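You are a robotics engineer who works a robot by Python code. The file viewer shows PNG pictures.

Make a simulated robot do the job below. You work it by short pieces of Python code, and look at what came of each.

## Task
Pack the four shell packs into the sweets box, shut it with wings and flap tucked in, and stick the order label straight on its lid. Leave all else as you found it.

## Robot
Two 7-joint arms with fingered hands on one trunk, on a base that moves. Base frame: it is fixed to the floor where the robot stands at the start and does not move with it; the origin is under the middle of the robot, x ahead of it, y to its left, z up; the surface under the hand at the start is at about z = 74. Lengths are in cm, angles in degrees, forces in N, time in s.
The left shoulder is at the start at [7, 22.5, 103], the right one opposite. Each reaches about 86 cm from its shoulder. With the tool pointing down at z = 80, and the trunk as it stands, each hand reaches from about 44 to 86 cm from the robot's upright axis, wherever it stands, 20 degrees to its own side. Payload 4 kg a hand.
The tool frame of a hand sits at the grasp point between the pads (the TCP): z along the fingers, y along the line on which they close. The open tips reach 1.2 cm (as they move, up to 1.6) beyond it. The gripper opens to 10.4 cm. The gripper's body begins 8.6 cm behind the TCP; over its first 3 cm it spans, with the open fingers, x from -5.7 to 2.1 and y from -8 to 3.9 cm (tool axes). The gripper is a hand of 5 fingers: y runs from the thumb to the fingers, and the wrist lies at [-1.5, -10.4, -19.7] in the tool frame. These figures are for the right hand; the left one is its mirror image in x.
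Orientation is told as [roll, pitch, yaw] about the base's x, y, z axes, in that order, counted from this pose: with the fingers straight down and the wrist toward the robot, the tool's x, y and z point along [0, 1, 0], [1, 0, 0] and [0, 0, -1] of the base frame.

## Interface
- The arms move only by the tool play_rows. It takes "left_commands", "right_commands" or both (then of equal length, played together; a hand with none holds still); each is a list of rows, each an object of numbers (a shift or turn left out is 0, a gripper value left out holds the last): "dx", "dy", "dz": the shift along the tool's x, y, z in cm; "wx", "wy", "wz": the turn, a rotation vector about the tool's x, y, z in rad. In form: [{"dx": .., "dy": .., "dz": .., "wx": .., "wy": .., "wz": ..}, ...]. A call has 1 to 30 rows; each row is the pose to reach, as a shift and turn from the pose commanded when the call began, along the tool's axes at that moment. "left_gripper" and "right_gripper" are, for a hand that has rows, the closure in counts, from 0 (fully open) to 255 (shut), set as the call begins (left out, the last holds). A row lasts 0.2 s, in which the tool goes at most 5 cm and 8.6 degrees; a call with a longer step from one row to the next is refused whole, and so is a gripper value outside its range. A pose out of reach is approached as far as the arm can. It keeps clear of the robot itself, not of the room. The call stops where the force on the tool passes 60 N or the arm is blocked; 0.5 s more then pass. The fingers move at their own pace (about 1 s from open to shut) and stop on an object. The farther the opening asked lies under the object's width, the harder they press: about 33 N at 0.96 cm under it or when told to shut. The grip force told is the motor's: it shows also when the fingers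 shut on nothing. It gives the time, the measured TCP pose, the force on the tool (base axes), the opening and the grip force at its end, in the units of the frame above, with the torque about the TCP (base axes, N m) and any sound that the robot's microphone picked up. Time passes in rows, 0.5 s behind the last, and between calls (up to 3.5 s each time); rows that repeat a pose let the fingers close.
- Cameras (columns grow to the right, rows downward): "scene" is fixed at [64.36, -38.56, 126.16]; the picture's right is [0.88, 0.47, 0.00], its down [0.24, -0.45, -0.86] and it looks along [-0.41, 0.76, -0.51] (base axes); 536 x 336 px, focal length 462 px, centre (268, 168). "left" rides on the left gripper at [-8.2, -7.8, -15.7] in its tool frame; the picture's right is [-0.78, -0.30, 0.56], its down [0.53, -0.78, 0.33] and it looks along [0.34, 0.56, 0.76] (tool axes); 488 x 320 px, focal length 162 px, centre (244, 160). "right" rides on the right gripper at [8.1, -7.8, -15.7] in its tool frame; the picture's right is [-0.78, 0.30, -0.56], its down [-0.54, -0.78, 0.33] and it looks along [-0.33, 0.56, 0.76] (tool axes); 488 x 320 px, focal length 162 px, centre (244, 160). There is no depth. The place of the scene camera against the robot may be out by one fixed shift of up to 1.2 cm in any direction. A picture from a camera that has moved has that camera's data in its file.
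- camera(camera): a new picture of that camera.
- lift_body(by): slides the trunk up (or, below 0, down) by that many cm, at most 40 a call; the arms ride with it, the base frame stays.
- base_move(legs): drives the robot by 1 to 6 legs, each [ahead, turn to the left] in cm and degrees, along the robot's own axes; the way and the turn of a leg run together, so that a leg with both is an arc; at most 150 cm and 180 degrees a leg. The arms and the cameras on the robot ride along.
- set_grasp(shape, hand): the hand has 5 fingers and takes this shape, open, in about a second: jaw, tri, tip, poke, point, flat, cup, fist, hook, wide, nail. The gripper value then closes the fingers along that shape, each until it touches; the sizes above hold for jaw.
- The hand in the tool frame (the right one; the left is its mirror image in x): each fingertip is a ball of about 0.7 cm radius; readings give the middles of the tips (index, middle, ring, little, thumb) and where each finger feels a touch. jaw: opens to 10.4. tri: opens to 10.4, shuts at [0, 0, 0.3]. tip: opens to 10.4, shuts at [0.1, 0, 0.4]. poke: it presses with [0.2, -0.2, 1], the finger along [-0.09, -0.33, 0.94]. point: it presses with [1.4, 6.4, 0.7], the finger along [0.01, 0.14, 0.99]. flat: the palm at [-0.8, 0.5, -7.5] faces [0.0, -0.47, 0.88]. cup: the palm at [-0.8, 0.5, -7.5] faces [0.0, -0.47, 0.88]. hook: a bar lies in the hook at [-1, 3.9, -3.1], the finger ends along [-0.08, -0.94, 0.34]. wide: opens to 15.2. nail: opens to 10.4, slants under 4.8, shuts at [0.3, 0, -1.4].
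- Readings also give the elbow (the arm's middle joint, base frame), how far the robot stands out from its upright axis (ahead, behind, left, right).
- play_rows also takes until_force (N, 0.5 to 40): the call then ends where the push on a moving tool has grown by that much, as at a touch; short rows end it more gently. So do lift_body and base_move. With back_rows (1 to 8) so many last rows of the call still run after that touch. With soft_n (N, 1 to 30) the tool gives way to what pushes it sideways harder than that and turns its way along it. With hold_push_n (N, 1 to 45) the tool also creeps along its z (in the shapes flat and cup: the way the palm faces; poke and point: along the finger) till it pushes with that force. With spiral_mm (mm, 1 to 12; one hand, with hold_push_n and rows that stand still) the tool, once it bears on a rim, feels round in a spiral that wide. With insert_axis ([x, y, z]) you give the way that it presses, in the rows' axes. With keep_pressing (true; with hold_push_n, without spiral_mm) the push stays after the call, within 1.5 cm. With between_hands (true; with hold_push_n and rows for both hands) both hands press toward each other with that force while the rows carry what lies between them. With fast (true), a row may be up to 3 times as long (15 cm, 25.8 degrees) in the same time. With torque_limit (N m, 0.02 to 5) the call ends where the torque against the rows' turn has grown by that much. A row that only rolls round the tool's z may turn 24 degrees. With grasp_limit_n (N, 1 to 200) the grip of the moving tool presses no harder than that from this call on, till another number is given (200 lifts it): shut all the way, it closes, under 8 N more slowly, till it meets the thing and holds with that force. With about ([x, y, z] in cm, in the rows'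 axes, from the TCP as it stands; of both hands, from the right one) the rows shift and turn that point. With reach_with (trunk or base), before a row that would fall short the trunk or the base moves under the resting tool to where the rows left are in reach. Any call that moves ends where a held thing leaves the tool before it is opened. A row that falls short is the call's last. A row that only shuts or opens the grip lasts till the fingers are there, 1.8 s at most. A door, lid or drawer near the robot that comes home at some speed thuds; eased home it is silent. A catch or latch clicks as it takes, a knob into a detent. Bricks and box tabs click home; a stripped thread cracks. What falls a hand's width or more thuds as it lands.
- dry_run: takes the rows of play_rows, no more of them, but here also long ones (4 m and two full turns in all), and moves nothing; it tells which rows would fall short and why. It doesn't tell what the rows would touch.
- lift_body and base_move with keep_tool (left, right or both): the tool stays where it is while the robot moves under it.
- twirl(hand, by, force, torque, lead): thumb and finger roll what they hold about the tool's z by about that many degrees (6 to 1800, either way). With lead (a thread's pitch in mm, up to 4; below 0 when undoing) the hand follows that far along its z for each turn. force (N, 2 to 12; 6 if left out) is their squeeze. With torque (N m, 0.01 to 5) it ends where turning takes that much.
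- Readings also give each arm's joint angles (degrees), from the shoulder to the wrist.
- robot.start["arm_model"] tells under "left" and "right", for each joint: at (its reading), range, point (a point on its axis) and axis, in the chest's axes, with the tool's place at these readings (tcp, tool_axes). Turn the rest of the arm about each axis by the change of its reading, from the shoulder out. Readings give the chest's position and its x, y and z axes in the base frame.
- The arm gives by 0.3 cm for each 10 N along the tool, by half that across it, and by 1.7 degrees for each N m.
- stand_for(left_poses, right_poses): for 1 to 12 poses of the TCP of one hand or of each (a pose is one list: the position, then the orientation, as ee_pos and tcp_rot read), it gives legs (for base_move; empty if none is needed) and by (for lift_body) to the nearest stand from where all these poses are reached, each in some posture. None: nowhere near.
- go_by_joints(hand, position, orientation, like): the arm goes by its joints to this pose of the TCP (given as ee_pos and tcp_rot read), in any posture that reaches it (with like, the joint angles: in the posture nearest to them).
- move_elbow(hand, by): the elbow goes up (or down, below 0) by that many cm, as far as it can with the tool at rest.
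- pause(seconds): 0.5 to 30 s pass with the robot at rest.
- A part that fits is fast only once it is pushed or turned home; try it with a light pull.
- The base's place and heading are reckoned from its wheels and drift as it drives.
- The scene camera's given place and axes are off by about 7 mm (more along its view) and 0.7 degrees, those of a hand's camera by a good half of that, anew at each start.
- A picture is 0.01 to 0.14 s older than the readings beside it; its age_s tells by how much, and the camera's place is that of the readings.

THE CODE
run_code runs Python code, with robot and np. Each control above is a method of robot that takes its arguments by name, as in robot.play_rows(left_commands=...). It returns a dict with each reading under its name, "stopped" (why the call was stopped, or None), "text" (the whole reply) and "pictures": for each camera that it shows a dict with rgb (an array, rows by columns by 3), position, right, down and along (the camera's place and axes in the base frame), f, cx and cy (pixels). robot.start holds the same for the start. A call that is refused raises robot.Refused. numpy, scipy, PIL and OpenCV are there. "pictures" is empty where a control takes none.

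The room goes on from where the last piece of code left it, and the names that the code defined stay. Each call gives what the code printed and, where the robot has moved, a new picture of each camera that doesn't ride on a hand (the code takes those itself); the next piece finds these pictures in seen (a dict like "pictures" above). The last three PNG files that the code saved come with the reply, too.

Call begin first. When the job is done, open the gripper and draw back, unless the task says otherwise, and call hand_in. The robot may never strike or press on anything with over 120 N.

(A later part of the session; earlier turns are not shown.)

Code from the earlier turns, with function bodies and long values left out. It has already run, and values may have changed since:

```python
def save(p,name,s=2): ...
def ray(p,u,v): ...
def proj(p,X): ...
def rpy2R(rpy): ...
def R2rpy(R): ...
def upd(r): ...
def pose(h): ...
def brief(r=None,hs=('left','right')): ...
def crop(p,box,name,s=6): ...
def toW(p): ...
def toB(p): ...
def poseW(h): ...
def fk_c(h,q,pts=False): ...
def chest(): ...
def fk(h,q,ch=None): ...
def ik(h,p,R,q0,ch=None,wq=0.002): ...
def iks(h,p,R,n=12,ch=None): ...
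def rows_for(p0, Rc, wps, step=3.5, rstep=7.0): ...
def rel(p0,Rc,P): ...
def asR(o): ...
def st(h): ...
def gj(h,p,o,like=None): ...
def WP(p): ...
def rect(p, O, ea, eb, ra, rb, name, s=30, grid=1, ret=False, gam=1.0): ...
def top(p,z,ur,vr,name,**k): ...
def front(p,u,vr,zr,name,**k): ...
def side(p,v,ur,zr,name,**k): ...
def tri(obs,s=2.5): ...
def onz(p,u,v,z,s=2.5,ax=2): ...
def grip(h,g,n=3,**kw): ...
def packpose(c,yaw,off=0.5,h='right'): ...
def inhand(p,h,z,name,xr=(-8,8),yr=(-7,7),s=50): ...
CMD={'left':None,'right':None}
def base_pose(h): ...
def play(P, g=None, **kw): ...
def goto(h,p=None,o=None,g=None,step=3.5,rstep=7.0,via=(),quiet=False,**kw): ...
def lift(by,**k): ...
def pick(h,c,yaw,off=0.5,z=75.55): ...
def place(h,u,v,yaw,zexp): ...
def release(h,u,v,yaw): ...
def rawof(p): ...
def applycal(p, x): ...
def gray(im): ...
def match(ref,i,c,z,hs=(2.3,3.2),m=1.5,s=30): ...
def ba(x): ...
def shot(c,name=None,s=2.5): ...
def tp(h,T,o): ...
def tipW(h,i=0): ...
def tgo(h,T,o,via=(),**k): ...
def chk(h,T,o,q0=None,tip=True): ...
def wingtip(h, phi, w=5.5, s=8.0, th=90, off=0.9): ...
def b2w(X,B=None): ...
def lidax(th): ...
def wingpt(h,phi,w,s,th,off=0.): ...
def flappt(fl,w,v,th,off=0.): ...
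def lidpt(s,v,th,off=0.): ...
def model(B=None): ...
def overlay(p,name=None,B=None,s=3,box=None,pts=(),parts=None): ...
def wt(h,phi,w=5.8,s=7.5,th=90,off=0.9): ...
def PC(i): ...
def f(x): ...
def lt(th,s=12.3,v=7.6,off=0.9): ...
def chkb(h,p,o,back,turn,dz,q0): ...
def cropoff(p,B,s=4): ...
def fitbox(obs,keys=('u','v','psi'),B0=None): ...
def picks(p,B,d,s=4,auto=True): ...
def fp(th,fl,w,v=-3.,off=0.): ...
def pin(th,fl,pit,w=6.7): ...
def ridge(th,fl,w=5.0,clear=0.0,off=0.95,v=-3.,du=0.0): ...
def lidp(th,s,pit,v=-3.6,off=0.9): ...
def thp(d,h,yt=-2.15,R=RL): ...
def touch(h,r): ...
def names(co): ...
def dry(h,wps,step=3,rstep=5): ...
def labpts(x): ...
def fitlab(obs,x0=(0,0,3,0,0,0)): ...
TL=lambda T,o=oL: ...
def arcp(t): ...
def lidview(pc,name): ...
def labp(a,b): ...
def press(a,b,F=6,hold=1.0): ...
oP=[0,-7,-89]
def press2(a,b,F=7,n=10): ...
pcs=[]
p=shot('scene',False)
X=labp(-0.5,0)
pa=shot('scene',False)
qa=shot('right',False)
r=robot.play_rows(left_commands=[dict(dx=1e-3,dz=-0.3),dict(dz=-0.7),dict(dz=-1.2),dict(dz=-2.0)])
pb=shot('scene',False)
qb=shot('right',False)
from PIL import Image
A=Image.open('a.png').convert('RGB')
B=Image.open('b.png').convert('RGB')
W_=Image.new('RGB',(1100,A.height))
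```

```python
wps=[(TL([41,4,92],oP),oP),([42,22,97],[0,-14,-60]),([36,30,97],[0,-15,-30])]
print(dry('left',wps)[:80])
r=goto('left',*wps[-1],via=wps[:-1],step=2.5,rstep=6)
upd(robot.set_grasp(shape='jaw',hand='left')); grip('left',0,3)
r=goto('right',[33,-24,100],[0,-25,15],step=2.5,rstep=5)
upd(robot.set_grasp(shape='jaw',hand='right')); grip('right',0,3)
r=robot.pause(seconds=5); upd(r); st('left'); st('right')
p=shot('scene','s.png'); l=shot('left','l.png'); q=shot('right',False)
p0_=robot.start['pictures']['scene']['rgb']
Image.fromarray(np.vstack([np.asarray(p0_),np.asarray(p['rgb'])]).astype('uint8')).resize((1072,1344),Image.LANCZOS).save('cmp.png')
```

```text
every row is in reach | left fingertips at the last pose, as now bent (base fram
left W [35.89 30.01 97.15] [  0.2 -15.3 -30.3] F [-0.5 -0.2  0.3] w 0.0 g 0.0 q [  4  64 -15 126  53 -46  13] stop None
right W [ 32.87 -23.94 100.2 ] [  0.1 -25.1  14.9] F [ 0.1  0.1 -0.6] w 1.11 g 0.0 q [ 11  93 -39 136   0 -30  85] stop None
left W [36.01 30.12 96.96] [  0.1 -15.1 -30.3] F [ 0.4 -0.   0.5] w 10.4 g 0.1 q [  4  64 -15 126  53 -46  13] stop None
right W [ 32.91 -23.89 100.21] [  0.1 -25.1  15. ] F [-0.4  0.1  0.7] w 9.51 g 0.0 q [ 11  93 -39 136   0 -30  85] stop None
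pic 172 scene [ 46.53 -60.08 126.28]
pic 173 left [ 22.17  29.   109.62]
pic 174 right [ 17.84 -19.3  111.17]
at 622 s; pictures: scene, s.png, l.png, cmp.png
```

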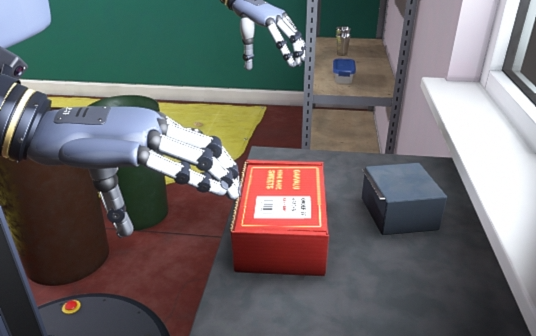

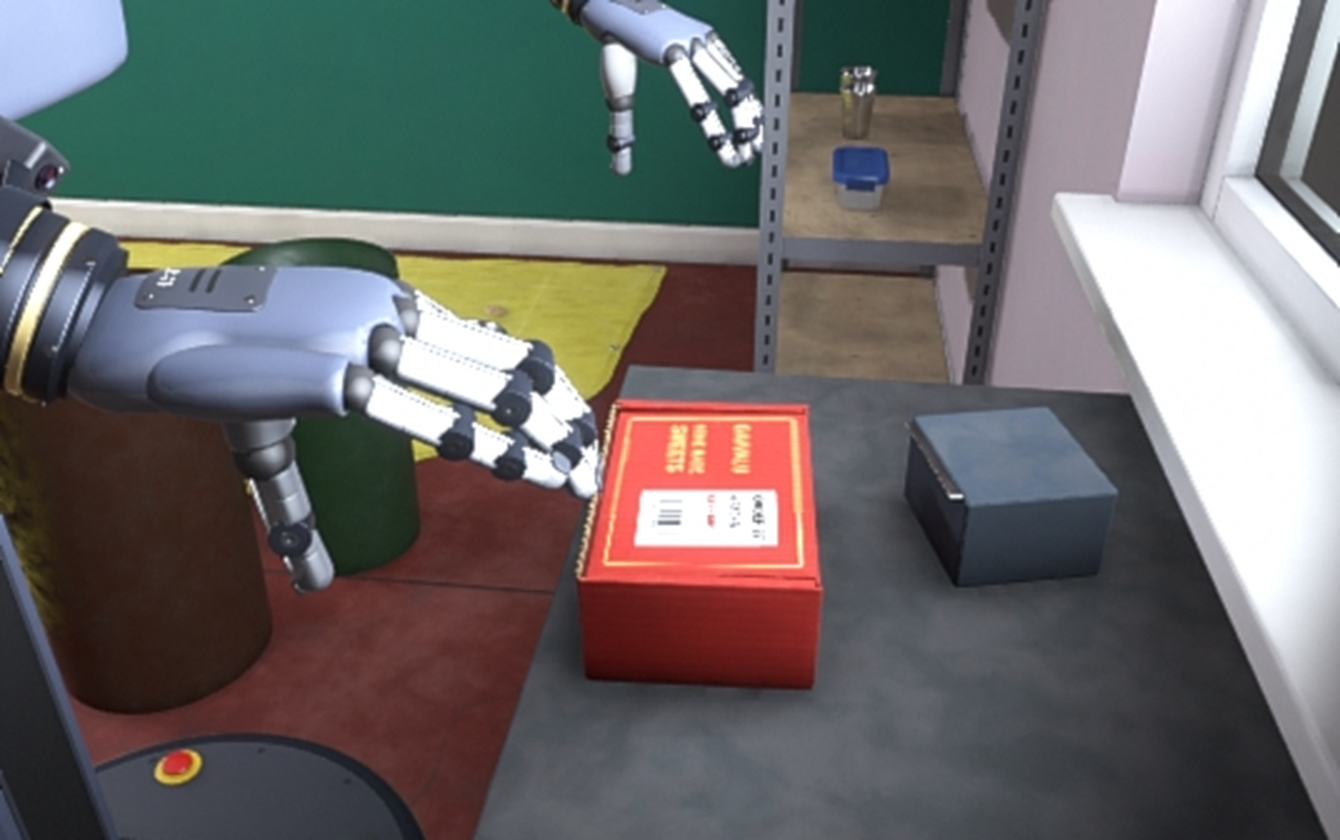

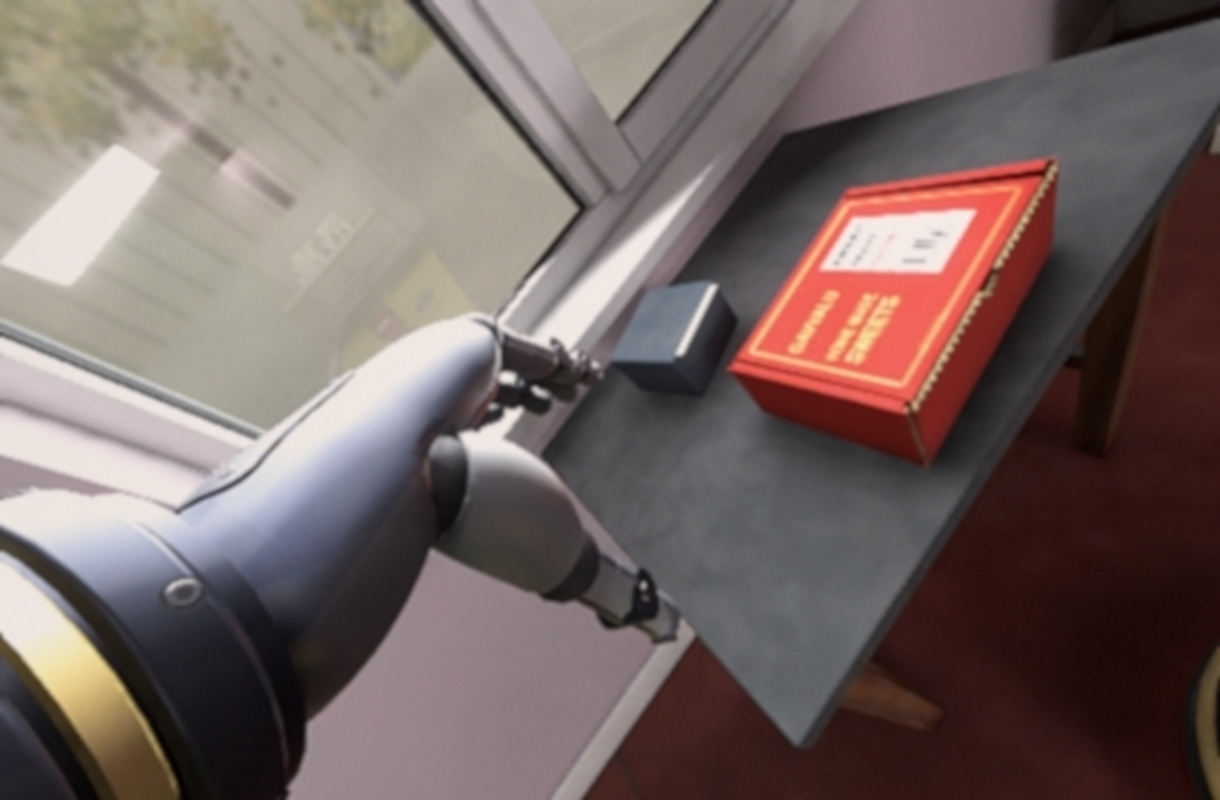

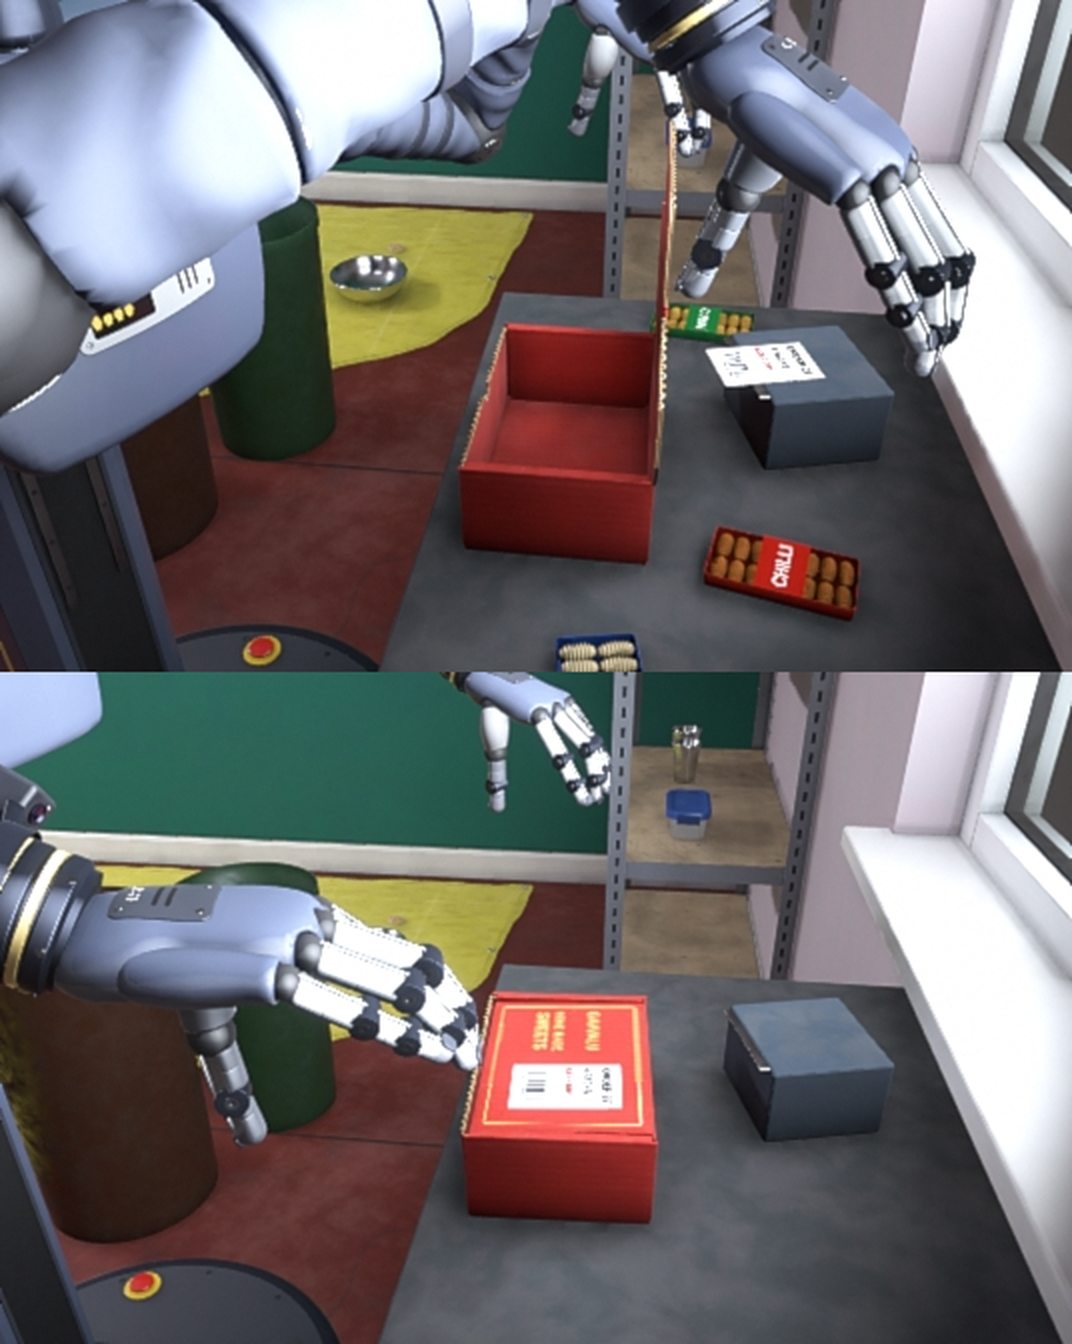

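Request:
hand_in()

```text
Handed in.
```

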